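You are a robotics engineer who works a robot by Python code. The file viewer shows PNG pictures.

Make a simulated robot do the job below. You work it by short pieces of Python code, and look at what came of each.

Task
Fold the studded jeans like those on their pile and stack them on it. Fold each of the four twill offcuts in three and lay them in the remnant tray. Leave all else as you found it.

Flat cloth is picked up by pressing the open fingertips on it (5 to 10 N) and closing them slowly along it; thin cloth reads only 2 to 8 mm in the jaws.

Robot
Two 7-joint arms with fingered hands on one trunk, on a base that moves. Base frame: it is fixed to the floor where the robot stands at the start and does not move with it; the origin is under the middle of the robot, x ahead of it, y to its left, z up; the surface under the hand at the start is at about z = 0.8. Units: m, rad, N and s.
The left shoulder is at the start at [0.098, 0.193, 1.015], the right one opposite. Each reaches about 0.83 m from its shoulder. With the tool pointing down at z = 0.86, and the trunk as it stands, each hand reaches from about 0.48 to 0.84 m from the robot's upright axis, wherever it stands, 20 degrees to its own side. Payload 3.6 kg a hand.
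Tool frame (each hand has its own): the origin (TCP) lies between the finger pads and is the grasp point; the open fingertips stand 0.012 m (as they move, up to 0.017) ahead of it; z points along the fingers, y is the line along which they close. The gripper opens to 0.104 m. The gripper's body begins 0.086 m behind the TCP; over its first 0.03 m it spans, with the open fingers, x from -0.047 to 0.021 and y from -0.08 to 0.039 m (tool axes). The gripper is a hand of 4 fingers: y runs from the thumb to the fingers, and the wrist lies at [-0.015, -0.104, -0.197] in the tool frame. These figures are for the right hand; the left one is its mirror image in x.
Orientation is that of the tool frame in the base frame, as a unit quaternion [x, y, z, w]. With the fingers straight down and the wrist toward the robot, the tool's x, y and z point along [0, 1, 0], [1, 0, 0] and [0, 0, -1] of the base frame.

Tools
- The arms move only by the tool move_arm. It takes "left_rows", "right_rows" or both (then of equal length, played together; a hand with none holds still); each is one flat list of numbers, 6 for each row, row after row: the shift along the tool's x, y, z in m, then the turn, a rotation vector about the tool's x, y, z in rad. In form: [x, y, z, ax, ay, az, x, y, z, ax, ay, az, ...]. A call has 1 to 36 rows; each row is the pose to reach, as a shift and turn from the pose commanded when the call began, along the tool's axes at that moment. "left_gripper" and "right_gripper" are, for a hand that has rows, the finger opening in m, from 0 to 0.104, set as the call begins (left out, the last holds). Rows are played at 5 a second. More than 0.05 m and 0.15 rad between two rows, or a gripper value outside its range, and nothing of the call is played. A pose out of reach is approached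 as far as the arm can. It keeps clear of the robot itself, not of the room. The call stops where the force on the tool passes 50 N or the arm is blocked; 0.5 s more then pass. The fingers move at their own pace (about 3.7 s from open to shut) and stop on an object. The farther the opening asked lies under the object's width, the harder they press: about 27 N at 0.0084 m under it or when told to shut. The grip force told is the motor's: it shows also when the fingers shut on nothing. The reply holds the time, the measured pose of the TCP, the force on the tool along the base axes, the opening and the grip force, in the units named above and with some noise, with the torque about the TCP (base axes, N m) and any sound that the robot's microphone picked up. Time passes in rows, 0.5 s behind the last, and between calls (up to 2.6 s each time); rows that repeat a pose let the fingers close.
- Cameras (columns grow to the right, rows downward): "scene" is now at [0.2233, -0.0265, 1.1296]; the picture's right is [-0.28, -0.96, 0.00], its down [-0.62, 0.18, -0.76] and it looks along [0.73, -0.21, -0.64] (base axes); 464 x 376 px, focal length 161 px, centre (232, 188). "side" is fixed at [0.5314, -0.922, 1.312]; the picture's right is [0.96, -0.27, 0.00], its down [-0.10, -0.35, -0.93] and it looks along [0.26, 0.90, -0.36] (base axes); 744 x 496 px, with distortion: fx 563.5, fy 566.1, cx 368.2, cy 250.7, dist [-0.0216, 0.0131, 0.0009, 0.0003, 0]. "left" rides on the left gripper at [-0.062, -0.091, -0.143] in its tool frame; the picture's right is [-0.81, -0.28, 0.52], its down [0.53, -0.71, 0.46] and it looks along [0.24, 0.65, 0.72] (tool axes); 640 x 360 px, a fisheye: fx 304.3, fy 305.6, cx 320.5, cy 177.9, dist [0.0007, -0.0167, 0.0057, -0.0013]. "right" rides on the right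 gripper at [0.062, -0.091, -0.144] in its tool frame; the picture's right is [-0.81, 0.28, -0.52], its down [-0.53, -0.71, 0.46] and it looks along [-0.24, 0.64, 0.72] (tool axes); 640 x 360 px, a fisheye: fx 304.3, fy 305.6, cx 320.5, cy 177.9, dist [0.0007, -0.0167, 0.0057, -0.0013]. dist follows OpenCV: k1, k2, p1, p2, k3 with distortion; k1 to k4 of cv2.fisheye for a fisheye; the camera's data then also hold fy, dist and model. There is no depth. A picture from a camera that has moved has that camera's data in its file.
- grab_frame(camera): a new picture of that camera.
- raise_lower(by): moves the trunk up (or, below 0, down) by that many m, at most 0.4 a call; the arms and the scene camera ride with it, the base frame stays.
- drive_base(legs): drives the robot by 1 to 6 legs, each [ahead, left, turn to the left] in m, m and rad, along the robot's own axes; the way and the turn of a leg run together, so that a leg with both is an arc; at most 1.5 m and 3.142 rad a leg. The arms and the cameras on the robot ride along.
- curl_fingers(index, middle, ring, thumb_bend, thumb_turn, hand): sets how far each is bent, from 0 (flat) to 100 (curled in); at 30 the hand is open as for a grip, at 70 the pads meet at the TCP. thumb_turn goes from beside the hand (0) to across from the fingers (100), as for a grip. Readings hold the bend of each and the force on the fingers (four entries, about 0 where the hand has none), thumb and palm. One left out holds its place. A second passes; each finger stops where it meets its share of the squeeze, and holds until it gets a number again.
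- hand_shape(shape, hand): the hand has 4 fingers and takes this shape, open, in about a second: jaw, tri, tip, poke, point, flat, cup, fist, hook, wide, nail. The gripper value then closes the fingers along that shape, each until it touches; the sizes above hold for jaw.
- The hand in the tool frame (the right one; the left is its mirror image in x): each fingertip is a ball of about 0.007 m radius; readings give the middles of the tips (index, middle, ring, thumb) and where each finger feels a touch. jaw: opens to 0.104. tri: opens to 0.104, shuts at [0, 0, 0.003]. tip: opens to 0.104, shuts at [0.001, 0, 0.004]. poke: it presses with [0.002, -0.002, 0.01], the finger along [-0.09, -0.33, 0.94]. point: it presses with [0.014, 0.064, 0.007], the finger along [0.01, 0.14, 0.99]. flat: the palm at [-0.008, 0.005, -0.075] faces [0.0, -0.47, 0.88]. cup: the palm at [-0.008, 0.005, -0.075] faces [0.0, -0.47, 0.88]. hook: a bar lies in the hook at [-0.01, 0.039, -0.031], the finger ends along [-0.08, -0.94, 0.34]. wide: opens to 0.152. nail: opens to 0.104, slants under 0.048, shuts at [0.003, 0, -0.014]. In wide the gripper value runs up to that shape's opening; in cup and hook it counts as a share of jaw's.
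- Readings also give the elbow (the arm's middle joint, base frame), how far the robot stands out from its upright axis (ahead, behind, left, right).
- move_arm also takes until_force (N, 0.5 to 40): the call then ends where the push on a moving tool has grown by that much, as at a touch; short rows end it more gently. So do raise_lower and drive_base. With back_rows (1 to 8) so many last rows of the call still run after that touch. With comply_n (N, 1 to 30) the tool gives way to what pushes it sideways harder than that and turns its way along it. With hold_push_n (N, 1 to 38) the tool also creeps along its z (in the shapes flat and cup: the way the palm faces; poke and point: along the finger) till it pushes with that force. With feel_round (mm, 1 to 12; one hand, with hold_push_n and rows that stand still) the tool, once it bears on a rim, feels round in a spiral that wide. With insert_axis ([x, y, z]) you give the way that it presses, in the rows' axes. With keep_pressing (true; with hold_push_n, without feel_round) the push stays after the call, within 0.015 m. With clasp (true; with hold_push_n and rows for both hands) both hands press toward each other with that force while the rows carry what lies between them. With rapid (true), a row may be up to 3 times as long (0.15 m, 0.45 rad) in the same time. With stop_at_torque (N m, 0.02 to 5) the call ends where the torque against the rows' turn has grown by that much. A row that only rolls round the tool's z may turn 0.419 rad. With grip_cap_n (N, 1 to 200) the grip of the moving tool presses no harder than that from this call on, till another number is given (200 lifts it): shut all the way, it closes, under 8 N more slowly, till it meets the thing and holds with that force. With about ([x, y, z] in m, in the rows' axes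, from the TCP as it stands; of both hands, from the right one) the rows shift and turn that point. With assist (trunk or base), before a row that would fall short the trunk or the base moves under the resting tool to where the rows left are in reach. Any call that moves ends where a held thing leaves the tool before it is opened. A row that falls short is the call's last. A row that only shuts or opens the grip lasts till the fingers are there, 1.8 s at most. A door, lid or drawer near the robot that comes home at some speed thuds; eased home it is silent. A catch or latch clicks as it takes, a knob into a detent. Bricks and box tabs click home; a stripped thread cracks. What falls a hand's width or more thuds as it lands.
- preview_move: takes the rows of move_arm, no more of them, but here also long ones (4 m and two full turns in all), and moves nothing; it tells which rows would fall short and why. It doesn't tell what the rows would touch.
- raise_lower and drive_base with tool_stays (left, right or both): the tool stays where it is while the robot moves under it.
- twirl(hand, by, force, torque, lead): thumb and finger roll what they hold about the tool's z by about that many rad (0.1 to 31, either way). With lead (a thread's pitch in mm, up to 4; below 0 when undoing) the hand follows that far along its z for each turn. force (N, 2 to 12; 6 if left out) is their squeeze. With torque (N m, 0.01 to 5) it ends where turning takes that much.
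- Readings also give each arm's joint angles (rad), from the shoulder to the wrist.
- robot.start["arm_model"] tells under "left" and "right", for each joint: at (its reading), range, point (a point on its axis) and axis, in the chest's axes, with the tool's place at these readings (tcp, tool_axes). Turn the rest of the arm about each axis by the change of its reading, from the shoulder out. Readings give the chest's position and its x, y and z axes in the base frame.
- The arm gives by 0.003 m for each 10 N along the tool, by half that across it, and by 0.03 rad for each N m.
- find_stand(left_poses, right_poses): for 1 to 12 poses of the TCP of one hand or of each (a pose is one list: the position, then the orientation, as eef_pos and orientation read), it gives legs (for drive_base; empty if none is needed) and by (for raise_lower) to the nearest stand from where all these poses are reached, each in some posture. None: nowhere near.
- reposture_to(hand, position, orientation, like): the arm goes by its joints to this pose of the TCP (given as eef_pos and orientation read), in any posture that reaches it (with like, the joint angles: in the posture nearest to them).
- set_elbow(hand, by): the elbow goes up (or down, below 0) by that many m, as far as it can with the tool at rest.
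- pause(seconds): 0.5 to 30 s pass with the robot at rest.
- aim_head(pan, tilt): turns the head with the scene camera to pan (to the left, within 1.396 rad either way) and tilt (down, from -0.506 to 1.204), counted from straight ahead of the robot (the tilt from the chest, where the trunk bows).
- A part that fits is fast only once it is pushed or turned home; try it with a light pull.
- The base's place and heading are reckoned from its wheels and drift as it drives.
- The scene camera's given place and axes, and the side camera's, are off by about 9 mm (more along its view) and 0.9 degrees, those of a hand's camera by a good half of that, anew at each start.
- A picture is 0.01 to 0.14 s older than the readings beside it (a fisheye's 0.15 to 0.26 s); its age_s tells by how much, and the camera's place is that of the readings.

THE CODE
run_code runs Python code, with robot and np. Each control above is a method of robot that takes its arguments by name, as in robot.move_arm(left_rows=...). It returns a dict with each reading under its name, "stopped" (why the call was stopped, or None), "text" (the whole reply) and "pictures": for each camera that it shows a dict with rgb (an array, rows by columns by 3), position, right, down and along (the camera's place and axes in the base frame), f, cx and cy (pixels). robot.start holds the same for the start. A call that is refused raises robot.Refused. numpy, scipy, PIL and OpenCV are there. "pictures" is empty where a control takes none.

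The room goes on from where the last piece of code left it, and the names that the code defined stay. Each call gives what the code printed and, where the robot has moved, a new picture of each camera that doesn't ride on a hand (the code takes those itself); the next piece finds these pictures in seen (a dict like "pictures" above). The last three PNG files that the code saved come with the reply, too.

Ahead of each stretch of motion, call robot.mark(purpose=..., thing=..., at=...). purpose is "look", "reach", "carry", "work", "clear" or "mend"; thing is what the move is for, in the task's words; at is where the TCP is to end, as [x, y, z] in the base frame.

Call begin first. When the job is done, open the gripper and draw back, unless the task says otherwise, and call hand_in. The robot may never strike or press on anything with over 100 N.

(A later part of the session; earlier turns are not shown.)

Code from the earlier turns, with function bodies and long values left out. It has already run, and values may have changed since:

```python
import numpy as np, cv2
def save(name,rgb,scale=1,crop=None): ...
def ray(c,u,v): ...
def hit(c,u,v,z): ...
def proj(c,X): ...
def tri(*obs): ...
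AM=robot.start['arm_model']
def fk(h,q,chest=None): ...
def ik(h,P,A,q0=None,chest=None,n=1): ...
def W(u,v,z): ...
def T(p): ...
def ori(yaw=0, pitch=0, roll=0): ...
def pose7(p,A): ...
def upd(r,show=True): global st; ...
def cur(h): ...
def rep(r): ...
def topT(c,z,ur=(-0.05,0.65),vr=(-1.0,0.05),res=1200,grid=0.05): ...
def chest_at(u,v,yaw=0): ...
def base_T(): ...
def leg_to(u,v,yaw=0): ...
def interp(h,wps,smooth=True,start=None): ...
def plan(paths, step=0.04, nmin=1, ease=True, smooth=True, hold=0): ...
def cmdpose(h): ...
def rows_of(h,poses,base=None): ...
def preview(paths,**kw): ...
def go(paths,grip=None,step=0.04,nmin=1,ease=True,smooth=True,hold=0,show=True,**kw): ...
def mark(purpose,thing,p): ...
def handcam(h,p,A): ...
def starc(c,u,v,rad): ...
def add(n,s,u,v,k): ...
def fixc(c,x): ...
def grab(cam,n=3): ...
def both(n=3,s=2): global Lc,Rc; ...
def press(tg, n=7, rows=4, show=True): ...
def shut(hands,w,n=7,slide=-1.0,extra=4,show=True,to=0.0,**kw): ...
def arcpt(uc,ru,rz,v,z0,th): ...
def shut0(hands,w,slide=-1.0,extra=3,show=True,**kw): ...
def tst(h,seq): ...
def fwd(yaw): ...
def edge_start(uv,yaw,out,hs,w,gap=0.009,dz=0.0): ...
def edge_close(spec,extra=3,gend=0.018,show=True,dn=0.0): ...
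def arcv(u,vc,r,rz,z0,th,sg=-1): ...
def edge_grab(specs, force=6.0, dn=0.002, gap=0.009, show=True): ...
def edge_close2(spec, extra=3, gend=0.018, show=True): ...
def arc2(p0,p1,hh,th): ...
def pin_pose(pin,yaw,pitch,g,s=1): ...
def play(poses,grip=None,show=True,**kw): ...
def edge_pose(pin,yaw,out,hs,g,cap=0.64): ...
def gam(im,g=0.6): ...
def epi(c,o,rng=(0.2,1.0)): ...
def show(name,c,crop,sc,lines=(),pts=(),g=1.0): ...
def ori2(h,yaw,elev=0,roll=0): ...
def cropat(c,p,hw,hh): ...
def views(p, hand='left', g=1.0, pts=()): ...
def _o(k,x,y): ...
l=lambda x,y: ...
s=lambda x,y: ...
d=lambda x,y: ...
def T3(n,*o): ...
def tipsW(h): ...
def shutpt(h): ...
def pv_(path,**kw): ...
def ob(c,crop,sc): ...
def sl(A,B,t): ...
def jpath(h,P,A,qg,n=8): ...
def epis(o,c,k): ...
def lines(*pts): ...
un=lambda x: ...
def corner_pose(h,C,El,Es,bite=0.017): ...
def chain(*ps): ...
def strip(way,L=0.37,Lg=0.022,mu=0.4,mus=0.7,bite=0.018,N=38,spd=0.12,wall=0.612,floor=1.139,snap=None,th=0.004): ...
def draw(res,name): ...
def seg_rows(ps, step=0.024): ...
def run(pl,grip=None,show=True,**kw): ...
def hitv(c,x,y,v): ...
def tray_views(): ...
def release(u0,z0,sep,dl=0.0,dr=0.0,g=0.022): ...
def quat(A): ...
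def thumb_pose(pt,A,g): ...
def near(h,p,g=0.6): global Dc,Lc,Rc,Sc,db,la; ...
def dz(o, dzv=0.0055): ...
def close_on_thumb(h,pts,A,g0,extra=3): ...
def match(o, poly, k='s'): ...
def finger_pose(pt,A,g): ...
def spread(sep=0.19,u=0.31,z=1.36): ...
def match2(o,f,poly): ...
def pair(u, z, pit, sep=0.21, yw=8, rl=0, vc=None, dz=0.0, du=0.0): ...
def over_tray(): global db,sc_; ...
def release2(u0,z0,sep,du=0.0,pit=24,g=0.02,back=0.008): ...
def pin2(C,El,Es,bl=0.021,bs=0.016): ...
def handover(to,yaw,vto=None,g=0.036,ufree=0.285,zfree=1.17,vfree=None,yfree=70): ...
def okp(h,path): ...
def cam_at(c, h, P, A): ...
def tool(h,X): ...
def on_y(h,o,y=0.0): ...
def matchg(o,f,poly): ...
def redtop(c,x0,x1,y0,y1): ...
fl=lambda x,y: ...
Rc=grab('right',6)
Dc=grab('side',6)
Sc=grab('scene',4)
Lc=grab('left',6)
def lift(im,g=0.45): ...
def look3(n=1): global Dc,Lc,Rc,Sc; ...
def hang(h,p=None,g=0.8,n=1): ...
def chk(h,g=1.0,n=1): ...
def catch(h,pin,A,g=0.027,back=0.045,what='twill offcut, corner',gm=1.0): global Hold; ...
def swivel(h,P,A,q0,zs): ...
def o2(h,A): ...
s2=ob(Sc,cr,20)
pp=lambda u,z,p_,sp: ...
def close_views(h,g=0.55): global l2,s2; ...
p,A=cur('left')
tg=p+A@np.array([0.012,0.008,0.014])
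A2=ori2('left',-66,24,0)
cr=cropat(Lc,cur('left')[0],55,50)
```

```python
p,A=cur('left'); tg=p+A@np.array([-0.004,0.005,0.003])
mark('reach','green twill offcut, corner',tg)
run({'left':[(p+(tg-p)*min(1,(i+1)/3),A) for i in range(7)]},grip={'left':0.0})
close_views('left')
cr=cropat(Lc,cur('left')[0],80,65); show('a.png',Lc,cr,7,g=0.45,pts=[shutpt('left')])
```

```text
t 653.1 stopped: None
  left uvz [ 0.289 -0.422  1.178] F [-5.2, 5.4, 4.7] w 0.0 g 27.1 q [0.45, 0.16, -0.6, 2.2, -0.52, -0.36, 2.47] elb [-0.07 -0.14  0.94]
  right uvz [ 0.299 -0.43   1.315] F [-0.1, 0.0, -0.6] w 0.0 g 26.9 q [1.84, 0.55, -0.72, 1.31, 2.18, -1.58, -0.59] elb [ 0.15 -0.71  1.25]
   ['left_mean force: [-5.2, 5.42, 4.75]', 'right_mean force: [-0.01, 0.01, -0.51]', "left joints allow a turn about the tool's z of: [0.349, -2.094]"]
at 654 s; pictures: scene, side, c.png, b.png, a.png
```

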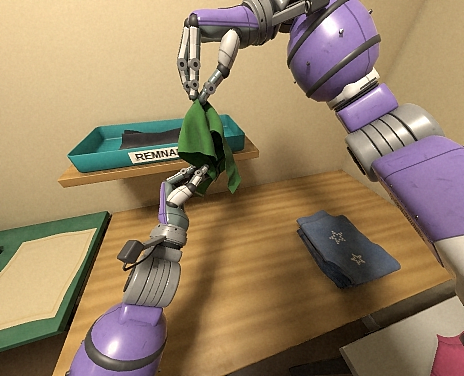

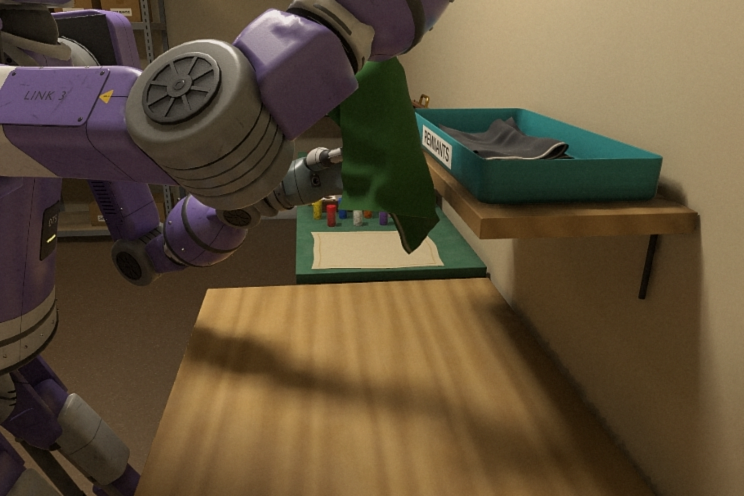

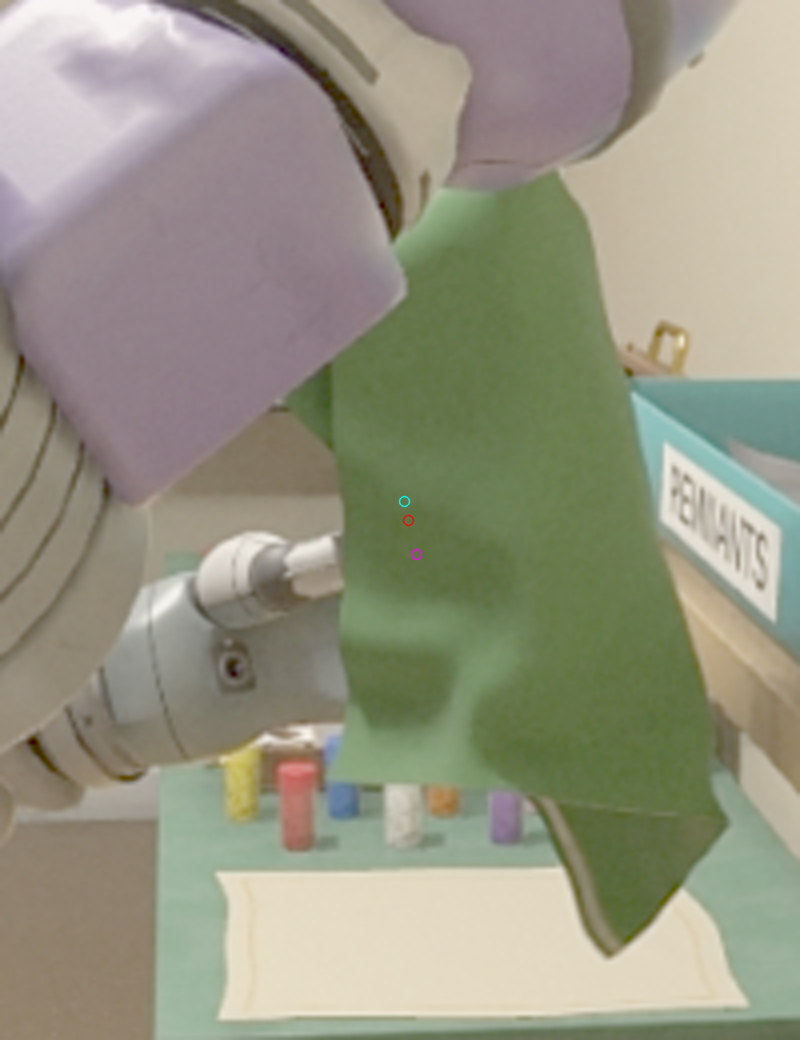

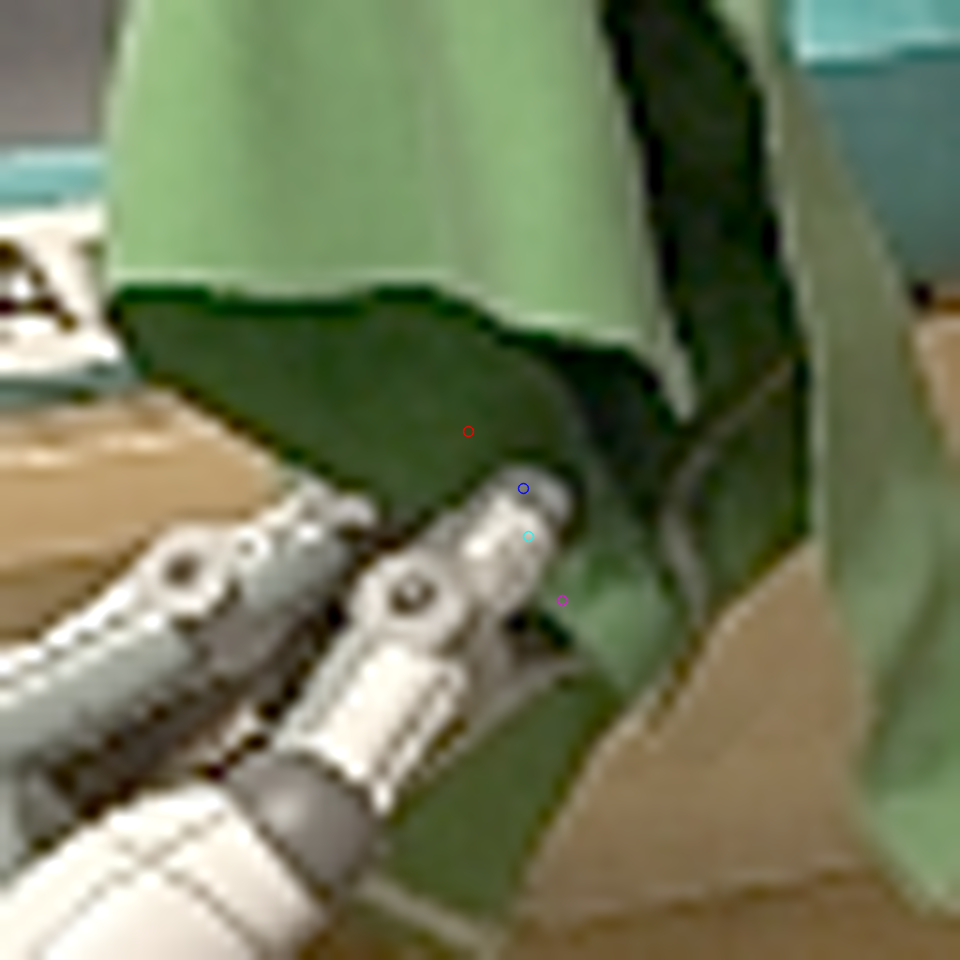

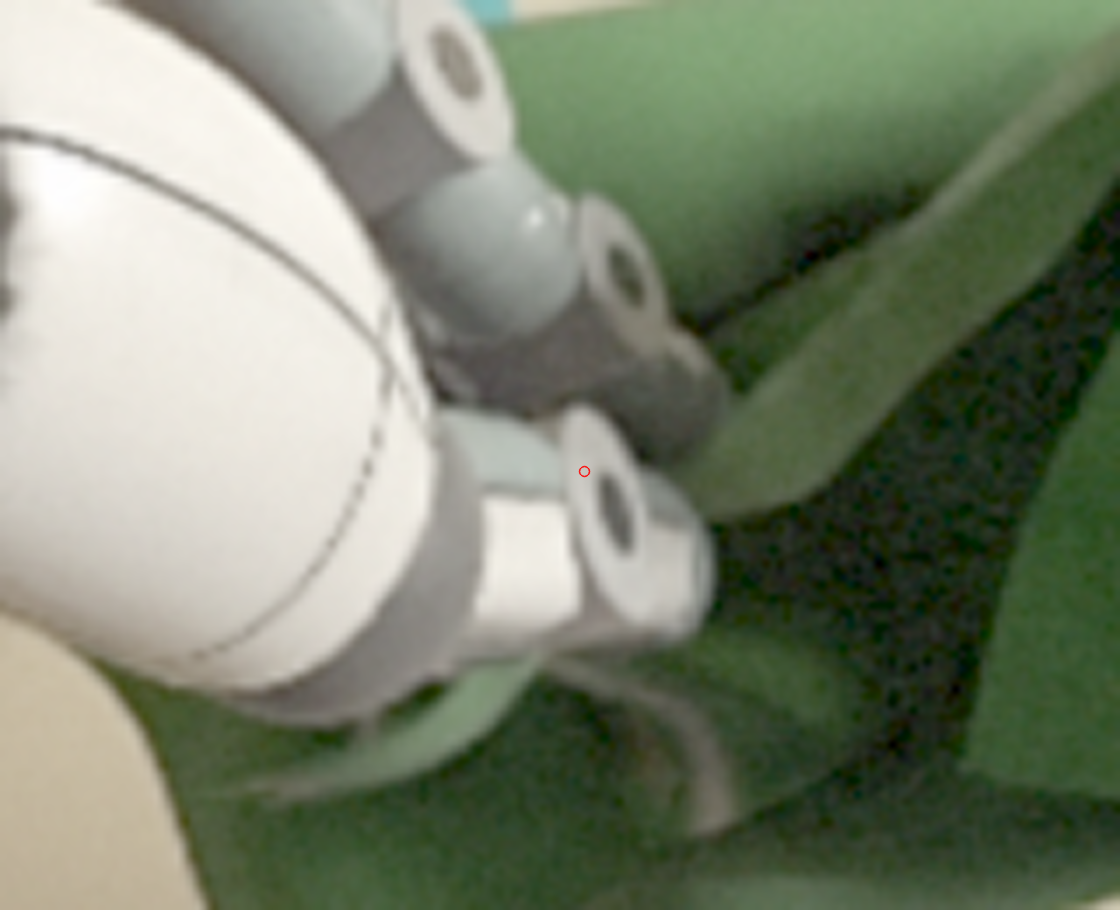

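```python
AL0=cur('left')[1]; AR0=cur('right')[1]
AL1=ori(-35,28,-8); AR1=ori2('right',88,-35,5)
path={'left':[(W(0.285,-0.375,1.185),sl(AL0,AL1,0.2)),(W(0.288,-0.325,1.23),sl(AL0,AL1,0.6)),(W(0.295,-0.315,1.31),AL1)],
      'right':[(W(0.30,-0.455,1.305),sl(AR0,AR1,0.2)),(W(0.297,-0.465,1.255),sl(AR0,AR1,0.6)),(W(0.29,-0.425,1.205),AR1)]}
print(pv_(path,step=0.03)); pl=plan(path,step=0.03)
print(np.round([np.linalg.norm(a[0]-b[0]) for a,b in zip(pl['left'],pl['right'])],3))
for h in ('left','right'):
    q=None
    for P_,A_ in pl[h][::3]+[pl[h][-1]]:
        q,e=ik(h,P_,A_,q); pts=fk(h,q)[2]; print(h,T(P_).round(3),'elb',T(pts[3]).round(2),q.round(2),round(e,4))
print(AM['left']['range'])
```

```text
(21, 'every row is in reach')
[0.138 0.139 0.141 0.144 0.145 0.145 0.145 0.144 0.143 0.143 0.143 0.143
 0.142 0.141 0.14  0.14  0.14  0.141 0.144 0.149 0.152]
left [ 0.288 -0.416  1.178] elb [-0.06 -0.13  0.94] [ 0.47  0.22 -0.6   2.22 -0.5  -0.38  2.46] 0.0
left [ 0.285 -0.38   1.184] elb [-0.03 -0.02  0.99] [ 0.64  0.57 -0.63  2.31 -0.31 -0.44  2.41] 0.0
left [ 0.285 -0.355  1.194] elb [-0.    0.05  1.07] [ 0.87  0.87 -0.73  2.35 -0.1  -0.45  2.33] 0.0
left [ 0.286 -0.335  1.212] elb [0.01 0.09 1.16] [ 1.22  1.1  -0.93  2.36  0.2  -0.41  2.11] 0.0
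left [ 0.288 -0.324  1.234] elb [0.01 0.1  1.22] [ 1.63  1.18 -1.16  2.33  0.71 -0.44  1.63] 0.0
left [ 0.291 -0.319  1.261] elb [0.03 0.09 1.25] [ 1.88  1.13 -1.2   2.26  1.15 -0.62  1.14] 0.0
left [ 0.294 -0.316  1.293] elb [0.05 0.07 1.29] [ 2.07  1.03 -1.19  2.16  1.37 -0.86  0.83] 0.0
left [ 0.295 -0.315  1.31 ] elb [0.06 0.06 1.31] [ 2.16  0.96 -1.19  2.1   1.43 -0.98  0.72] 0.0
right [ 0.3   -0.434  1.314] elb [ 0.15 -0.71  1.25] [ 1.83  0.57 -0.72  1.32  2.19 -1.56 -0.56] 0.0
right [ 0.3   -0.453  1.307] elb [ 0.13 -0.75  1.23] [ 1.76  0.69 -0.7   1.45  2.18 -1.43 -0.38] 0.0
right [ 0.299 -0.46   1.293] elb [ 0.1  -0.78  1.21] [ 1.67  0.81 -0.71  1.6   2.15 -1.26 -0.17] 0.0
right [ 0.298 -0.464  1.272] elb [ 0.07 -0.8   1.2 ] [ 1.59  0.93 -0.73  1.76  2.1  -1.08  0.06] 0.0
right [ 0.297 -0.465  1.252] elb [ 0.05 -0.82  1.2 ] [ 1.53  1.04 -0.77  1.9   1.99 -0.91  0.33] 0.0
right [ 0.295 -0.455  1.233] elb [ 0.03 -0.83  1.2 ] [ 1.52  1.11 -0.84  2.05  1.76 -0.78  0.73] 0.0
right [ 0.292 -0.436  1.214] elb [ 0.03 -0.83  1.2 ] [ 1.49  1.09 -0.86  2.19  1.4  -0.79  1.25] 0.0
right [ 0.29  -0.425  1.205] elb [ 0.04 -0.82  1.19] [ 1.48  1.06 -0.86  2.25  1.23 -0.86  1.49] 0.0
[[-1.15192, 2.96706], [-0.40143, 2.56563], [-2.56563, 2.56563], [0.03491, 2.51327], [-2.86234, 2.86234], [-2.00713, 2.00713], [-3.00197, 3.00197]]
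at 654 s; pictures: scene, side
```

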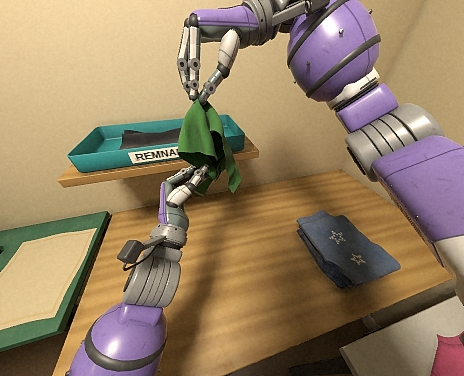

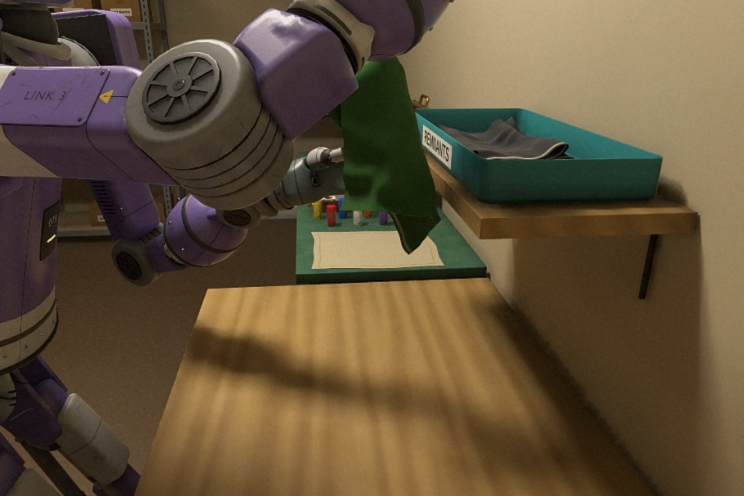

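```python
mark('work','green twill offcut, hand over',path['left'][-1][0]); r=go(path,step=0.03)
if not r['stopped']:
    p,A=cur('right'); AR2=ori2('right',90,-15,5)
    pth={'right':[(p-A[:,2]*0.02,A),(W(0.283,-0.485,1.20),sl(A,AR2,0.5)),(W(0.275,-0.505,1.15),AR2)]}
    pl=plan(pth,step=0.025)['right']
    mark('clear','green twill offcut',pth['right'][-1][0])
    run({'right':[(p,A)]*4+pl},grip={'right':0.034})
```

```text
t 658.7 stopped: None
  left uvz [ 0.295 -0.315  1.309] F [-1.4, 0.5, -1.4] w 0.0 g 27.2 q [2.38, 0.99, -1.47, 2.1, 1.5, -0.84, 0.73] elb [0.04 0.07 1.34]
  right uvz [ 0.291 -0.425  1.206] F [0.2, 0.6, 1.1] w 0.0 g 26.7 q [1.56, 1.09, -0.98, 2.24, 1.24, -0.79, 1.5] elb [ 0.03 -0.83  1.21]
   ["left joints allow a turn about the tool's z of: [3.316, -3.142]", "right joints allow a turn about the tool's z of: [2.618, -0.349]"]
  err left [-0.0003 -0.0001 -0.001 ] 0.008
  err right [0.0008 0.     0.0005] 0.008
t 661.8 stopped: None
  left uvz [ 0.295 -0.315  1.31 ] F [-1.1, 2.0, 0.3] w 0.0 g 26.5 q [2.38, 1.0, -1.47, 2.1, 1.5, -0.84, 0.73] elb [0.04 0.07 1.34]
  right uvz [ 0.275 -0.506  1.149] F [0.5, -0.5, -0.7] w 0.0349 g 0.0 q [0.9, 1.39, -0.72, 2.16, 2.39, -0.24, 0.29] elb [-0.07 -0.87  1.2 ]
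   ["right joints allow a turn about the tool's z of: [0.0, 0.0]"]
at 662 s; pictures: scene, side
```

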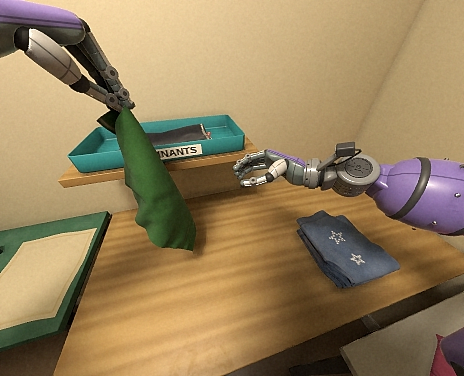

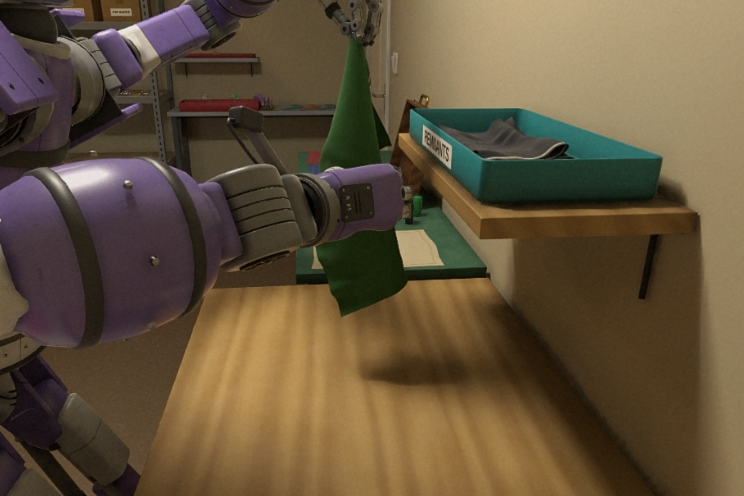

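```python
hang('left',p=cur('left')[0]-[0,0,0.19],g=0.6,n=3)
```

```text
at 665 s; pictures: a.png, b.png, c.png
```

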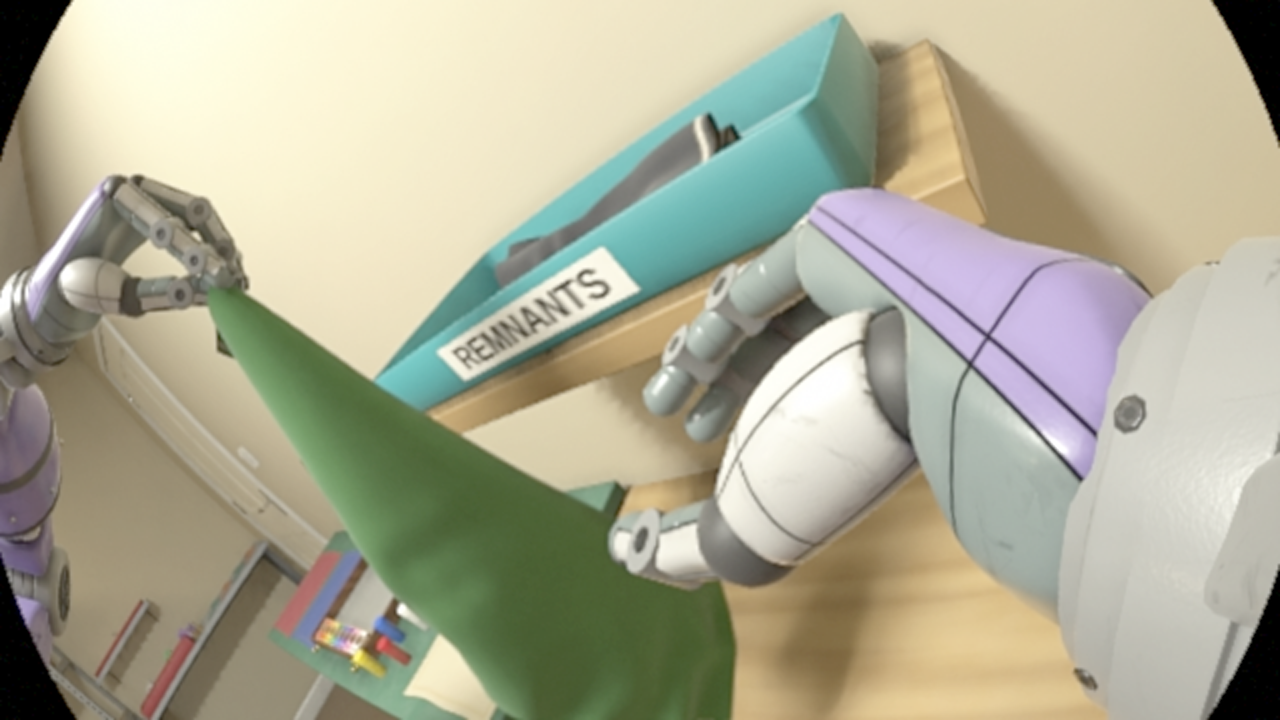

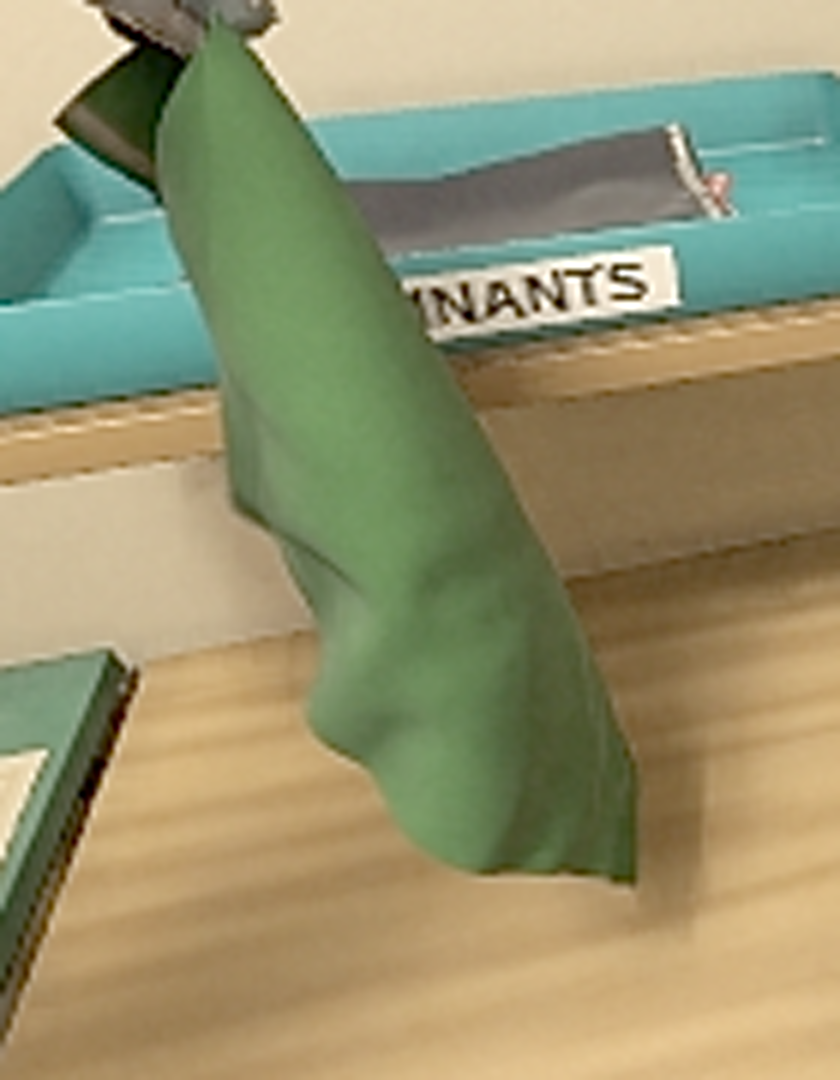

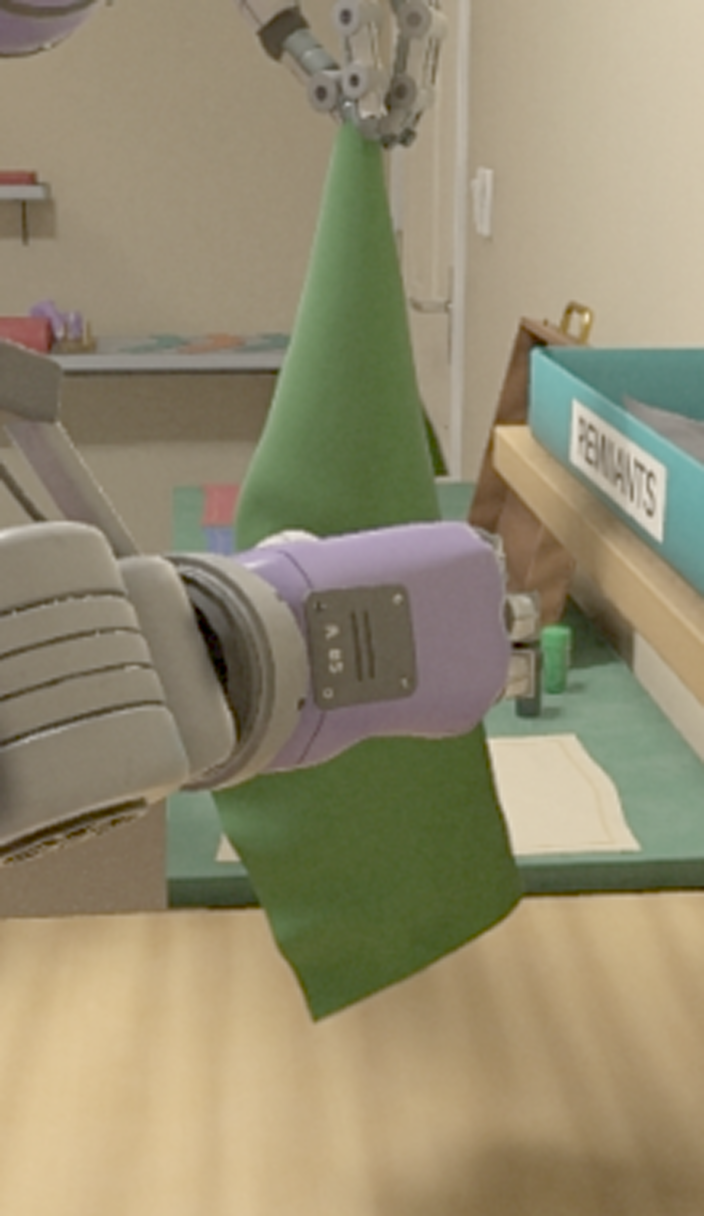

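```python
save('a.png',gam(Lc['rgb'],0.6),2); la=ob(Lc,(0,0),2)
cr=cropat(Sc,cur('left')[0],35,30); show('b.png',Sc,cr,14,g=0.55,pts=tipsW('left'))
```

```text
at 665 s; pictures: a.png, b.png
```

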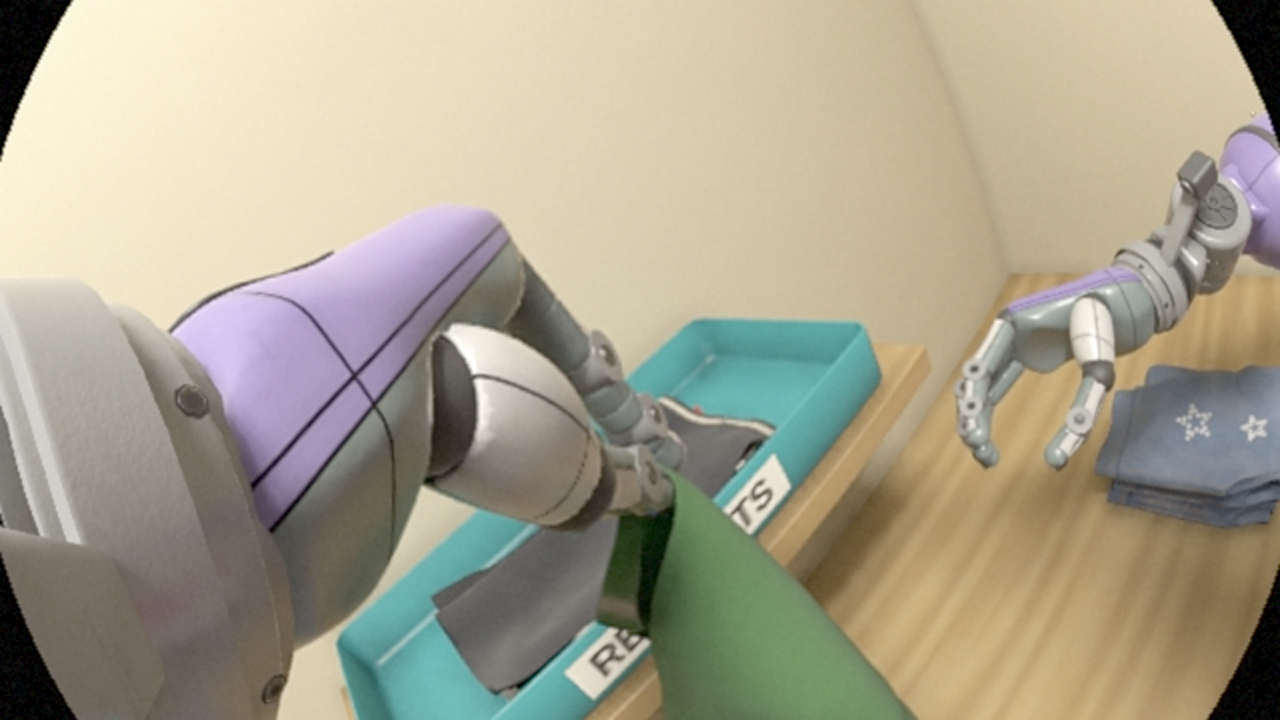

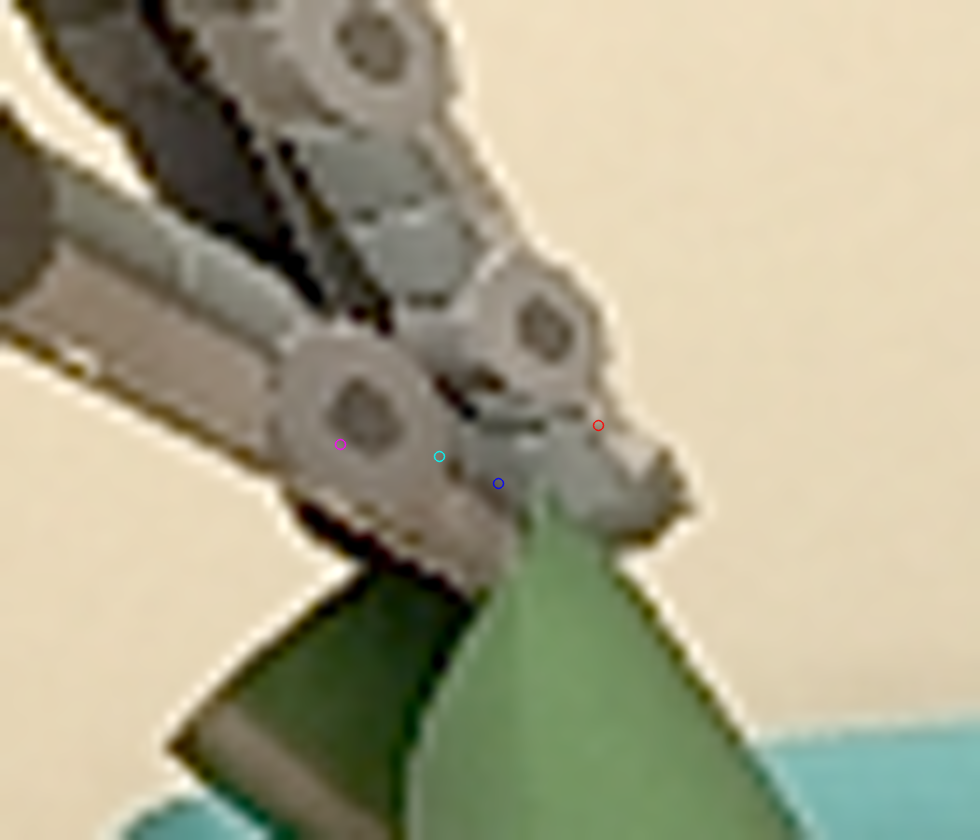

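```python
T3('A',s(635,885),d(316,1020))
for v in (-0.24,-0.27,-0.30): print(v,T(hitv(*d(447,475),v)).round(3),T(hitv(*d(425,410),v)).round(3))
T3('C',s(55,122),l(220,350)); T3('C',s(55,122),la(600,620))
for q in ((232,500),(290,550),(310,720),(370,770),(470,870)):
    matchg(s(*q),l,[(215,320),(260,400),(330,490),(385,580),(440,635),(500,715)])
print(T(Lc['position']).round(3),T(Rc['position']).round(3),T(Sc['position']).round(3),T(Dc['position']).round(3))
```

```text
A [ 0.269 -0.357  0.898] [0.0014, 0.0014]
-0.24 [ 0.348 -0.24   1.138] [ 0.337 -0.24   1.17 ]
-0.27 [ 0.343 -0.27   1.144] [ 0.333 -0.27   1.175]
-0.3 [ 0.339 -0.3    1.149] [ 0.329 -0.3    1.18 ]
C [ 0.283 -0.276  1.286] [0.0022, 0.0022]
C [ 0.287 -0.275  1.285] [0.0019, 0.0019]
[ 0.265 -0.276  1.175] 0.0002 [341. 508.]
[ 0.255 -0.289  1.159] 0.0002 [360. 539.]
[ 0.242 -0.274  1.095] 0.0001 [424. 619.]
[ 0.232 -0.288  1.074] 0.0001 [453. 653.]
[ 0.209 -0.312  1.038] 0.0024 [500. 715.]
[ 0.15  -0.263  1.402] [ 0.176 -0.626  1.243] [-0.012 -0.403  1.364] [ 0.22  -1.13   1.311]
at 665 s; pictures: none, as the robot has not moved
```

```python
T3('D?',s(232,500),d(447,475)); T3('D?',s(225,400),d(425,410)); T3('B?',s(635,770),d(522,900))
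cr=cropat(Sc,W(0.30,-0.27,1.12),30,35); show('a.png',Sc,cr,14,g=0.5)
show('b.png',Dc,(345,95,405,175),12,g=0.45)
```

```text
D? [ 0.343 -0.242  1.131] [0.008, 0.008]
D? [ 0.334 -0.26   1.172] [0.0007, 0.0007]
B? [ 0.345 -0.362  0.94 ] [0.0307, 0.0307]
at 665 s; pictures: a.png, b.png
```

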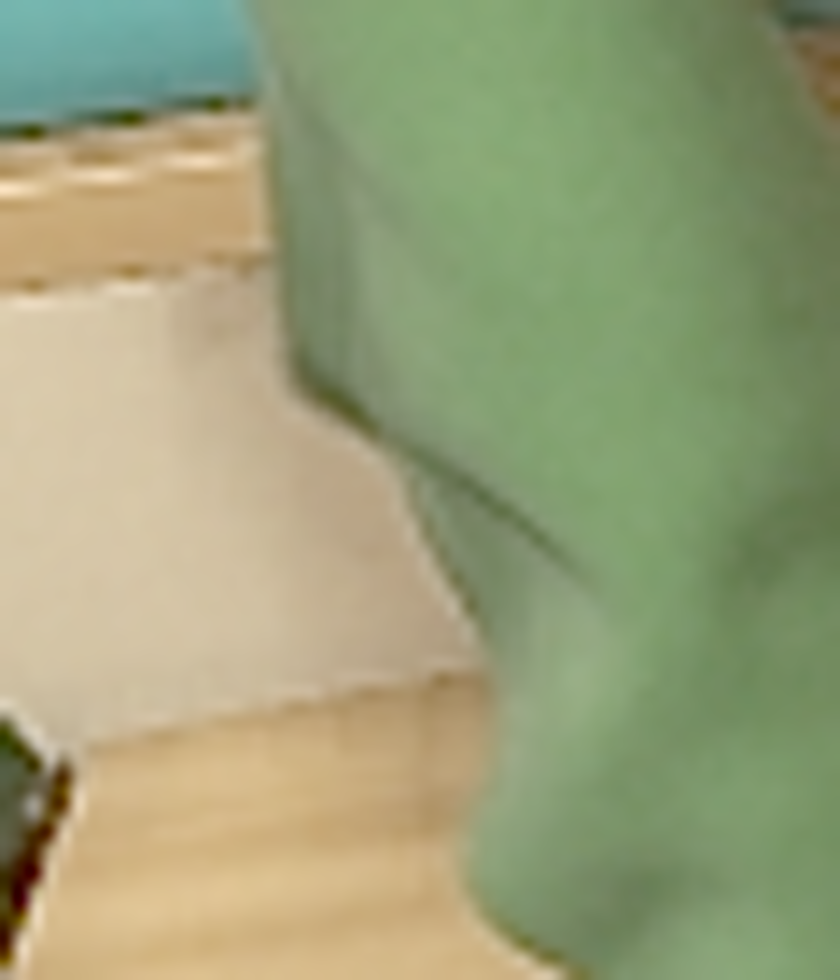

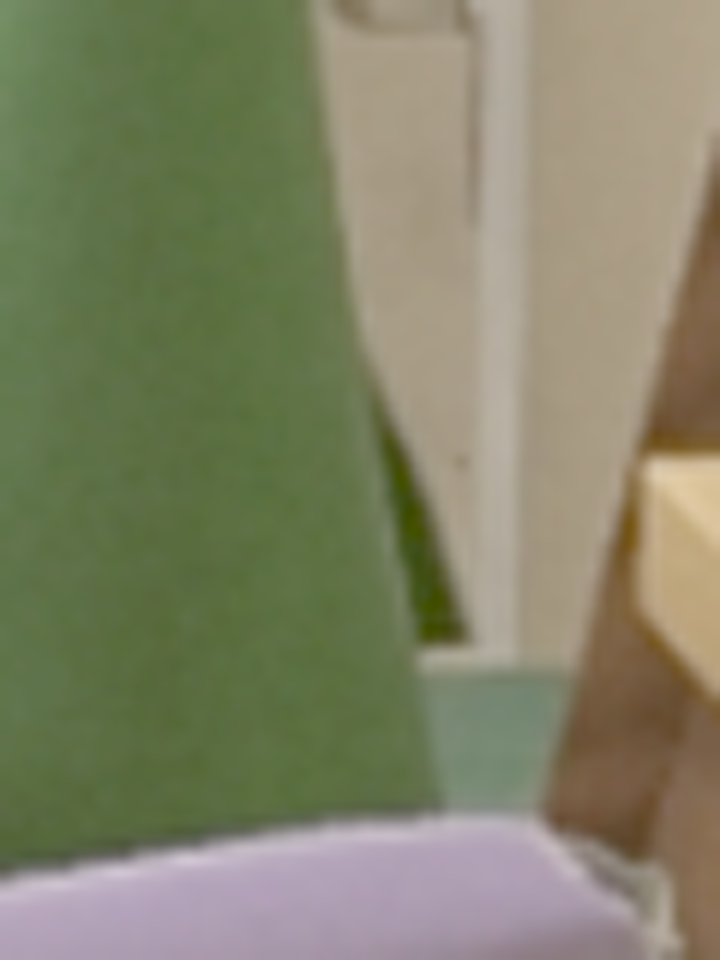

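```python
for u,v,z in ((0.27,-0.33,1.33),(0.29,-0.33,1.33),(0.29,-0.33,1.44),(0.32,-0.33,1.45)):
    for yw,pt in ((-105,28),(-120,28),(-130,28),(-120,15)):
        print(u,v,z,yw,pt,okp('left',[(W(u,v,z),ori(yw,pt,-8))])[:90])
for yw in (100,115):
    for z in (1.15,1.27):
        print('right',yw,z,okp('right',[(W(0.35,-0.39,z),ori2('right',yw,-20,0))])[:120])
```

```text
0.27 -0.33 1.33 -105 28 ok
0.27 -0.33 1.33 -120 28 ok
0.27 -0.33 1.33 -130 28 ok
0.27 -0.33 1.33 -120 15 ok
0.29 -0.33 1.33 -105 28 ok
0.29 -0.33 1.33 -120 28 ok
0.29 -0.33 1.33 -130 28 left hand would fall short: row 18, 19 (row 18: joint 5, 6 at its end (1 is at the shoulde
0.29 -0.33 1.33 -120 15 ok
0.29 -0.33 1.44 -105 28 ok
0.29 -0.33 1.44 -120 28 left hand would fall short: row 15, 16, 17 (row 15: joint 6 at its end (1 is at the should
0.29 -0.33 1.44 -130 28 left hand would fall short: row 16, 17, 18, 19 (row 16: joint 6 at its end (1 is at the sh
0.29 -0.33 1.44 -120 15 left hand would fall short: row 15, 16, 17 (row 15: joint 6 at its end (1 is at the should
0.32 -0.33 1.45 -105 28 left hand would fall short: row 13, 14 (row 13: the arm is stretched; short by 0.007 m and
0.32 -0.33 1.45 -120 28 left hand would fall short: row 14, 15, 16, 17 (row 14: joint 6 at its end (1 is at the sh
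0.32 -0.33 1.45 -130 28 left hand would fall short: row 15, 16, 17, 18, 19 (row 15: joint 6 at its end (1 is at th
0.32 -0.33 1.45 -120 15 left hand would fall short: row 14, 15, 16, 17 (row 14: joint 6 at its end (1 is at the sh
right 100 1.15 ok
right 100 1.27 ok
right 115 1.15 ok
right 115 1.27 ok
at 668 s; pictures: scene, side
```

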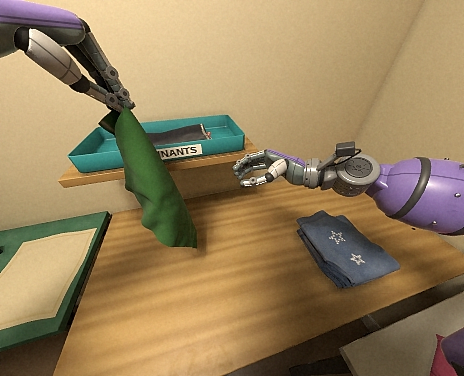

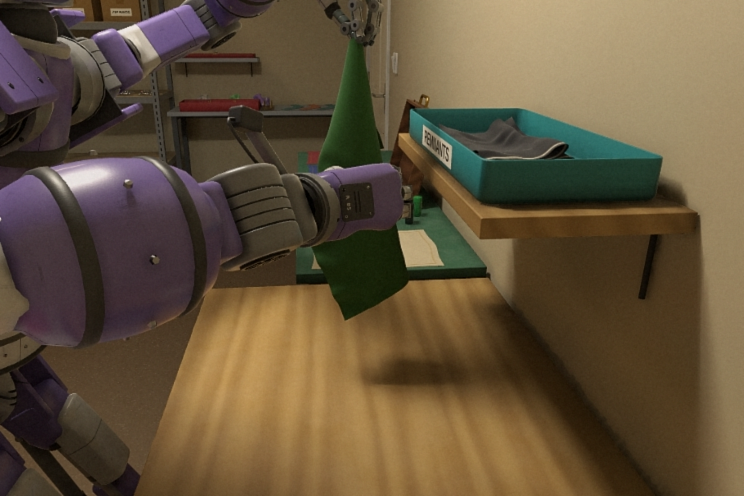

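```python
path={'left':[(W(0.275,-0.32,1.32),ori(-80,28,-8)),(W(0.255,-0.33,1.33),ori(-127,28,-8))]}
n,t=pv_(path,step=0.03); print(n,t)
if 'every row' in t:
    mark('work','green twill offcut, turn a corner to the right hand',path['left'][-1][0]); go(path,step=0.03)
```

```text
18 every row is in reach
t 671.6 stopped: None
  left uvz [ 0.256 -0.33   1.33 ] F [-0.5, 0.4, 0.7] w 0.0 g 26.7 q [2.07, 0.31, -1.03, 0.9, 2.6, -1.97, -1.0] elb [ 0.17 -0.1   1.31]
  right uvz [ 0.274 -0.505  1.149] F [0.3, -0.9, -1.0] w 0.0349 g 0.0 q [0.91, 1.39, -0.72, 2.16, 2.38, -0.24, 0.3] elb [-0.07 -0.87  1.2 ]
   ["left joints allow a turn about the tool's z of: [0.0, -3.491]"]
  err left [ 0.0005 -0.0002  0.    ] 0.002
at 672 s; pictures: scene, side
```

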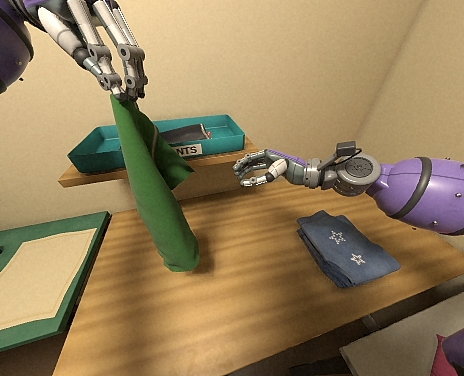

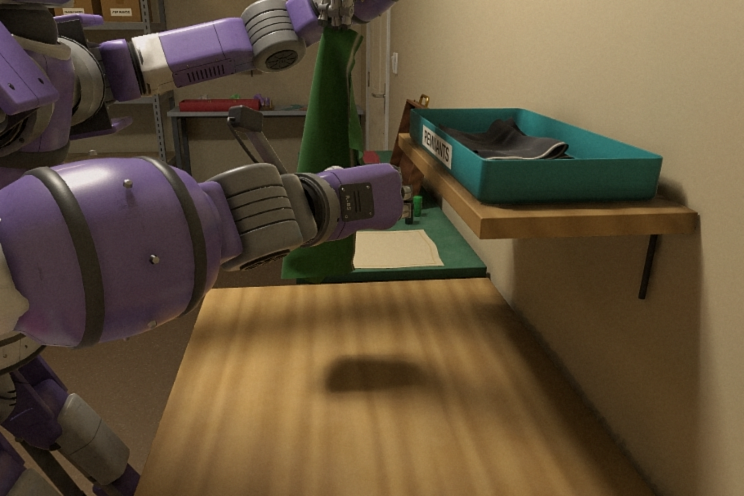

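```python
hang('left',p=cur('left')[0]-[0,0,0.19],g=0.55,n=3)
```

```text
at 674 s; pictures: a.png, b.png, c.png
```

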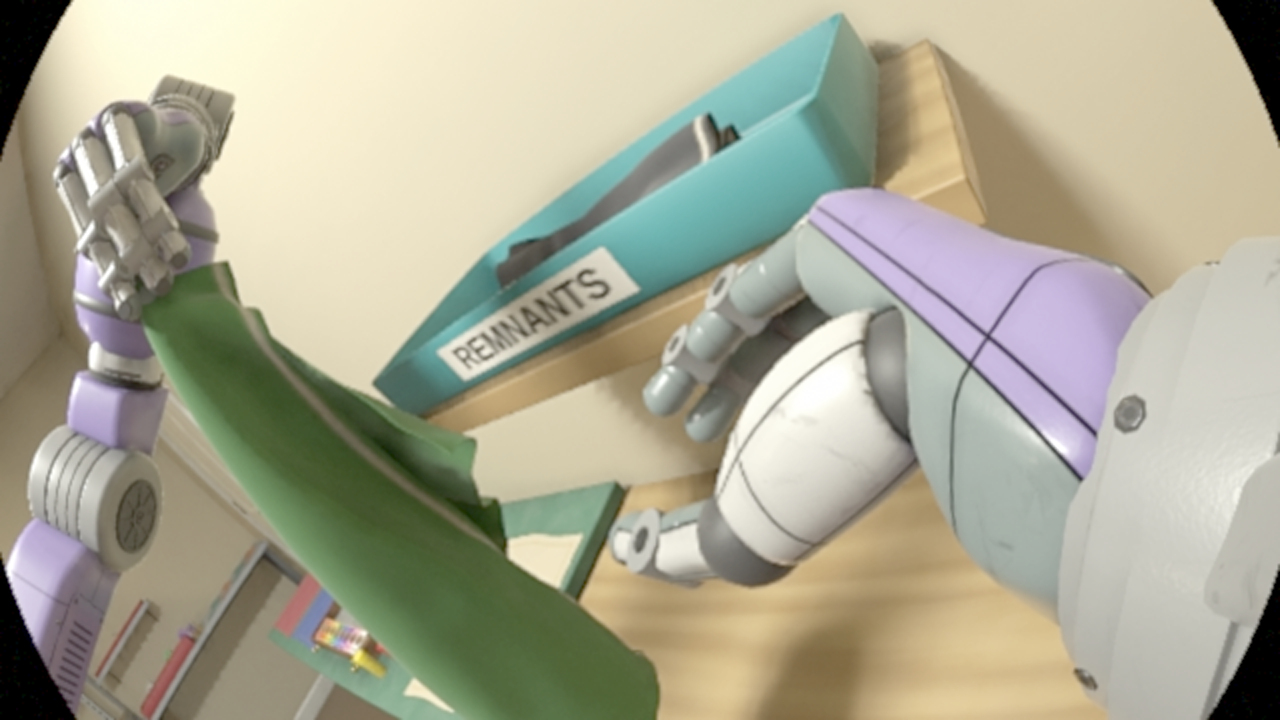

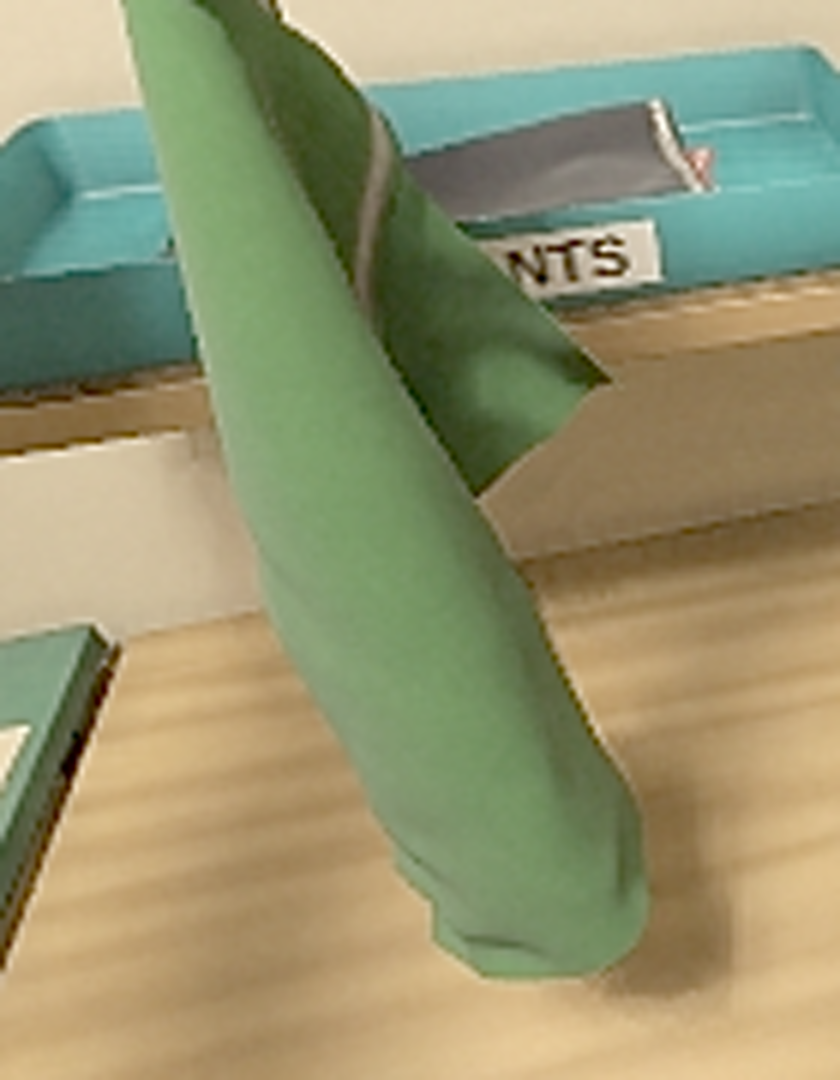

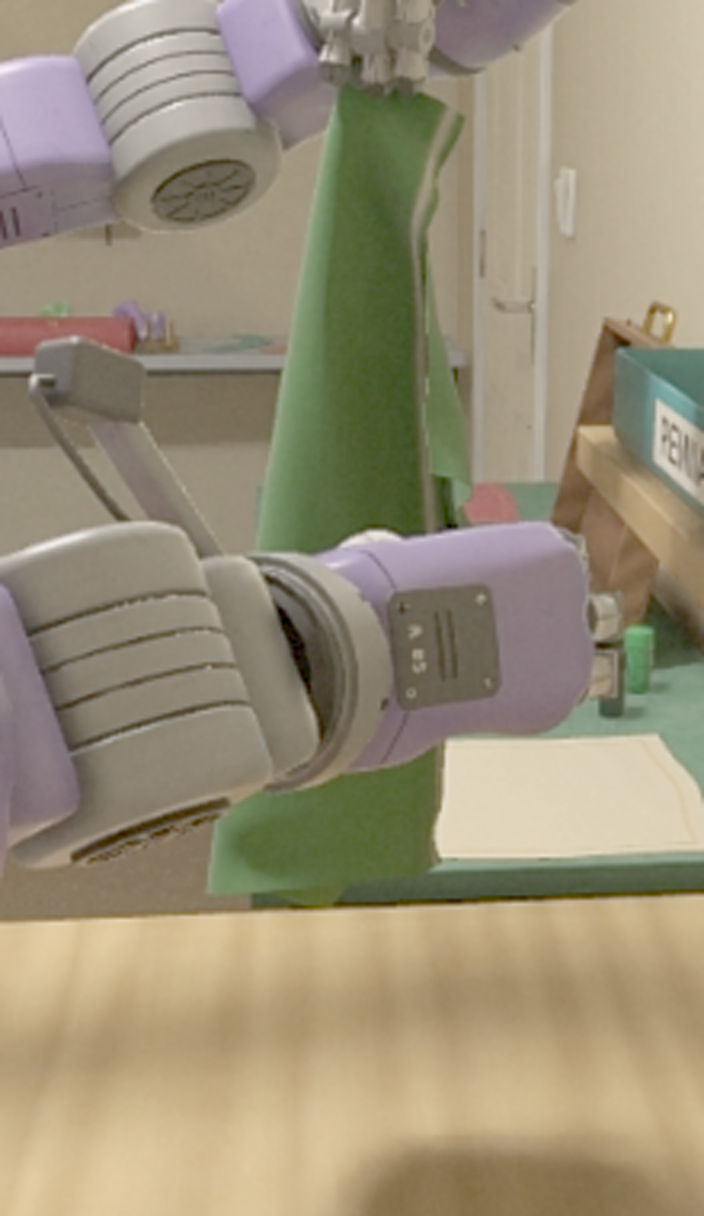

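```python
X=T3('D',s(610,380),l(473,440))
cr=(150,165,275,290); show('a.png',Rc,cr,8,g=0.5); ra=ob(Rc,cr,8)
cr=cropat(Sc,X,30,30); show('b.png',Sc,cr,16,g=0.5,pts=[X]); s3=ob(Sc,cr,16)
cr=cropat(Dc,X,35,50); show('c.png',Dc,cr,10,g=0.5,pts=[X]); db=ob(Dc,cr,10)
```

```text
D [ 0.294 -0.4    1.17 ] [0.0011, 0.0011]
at 674 s; pictures: a.png, b.png, c.png
```

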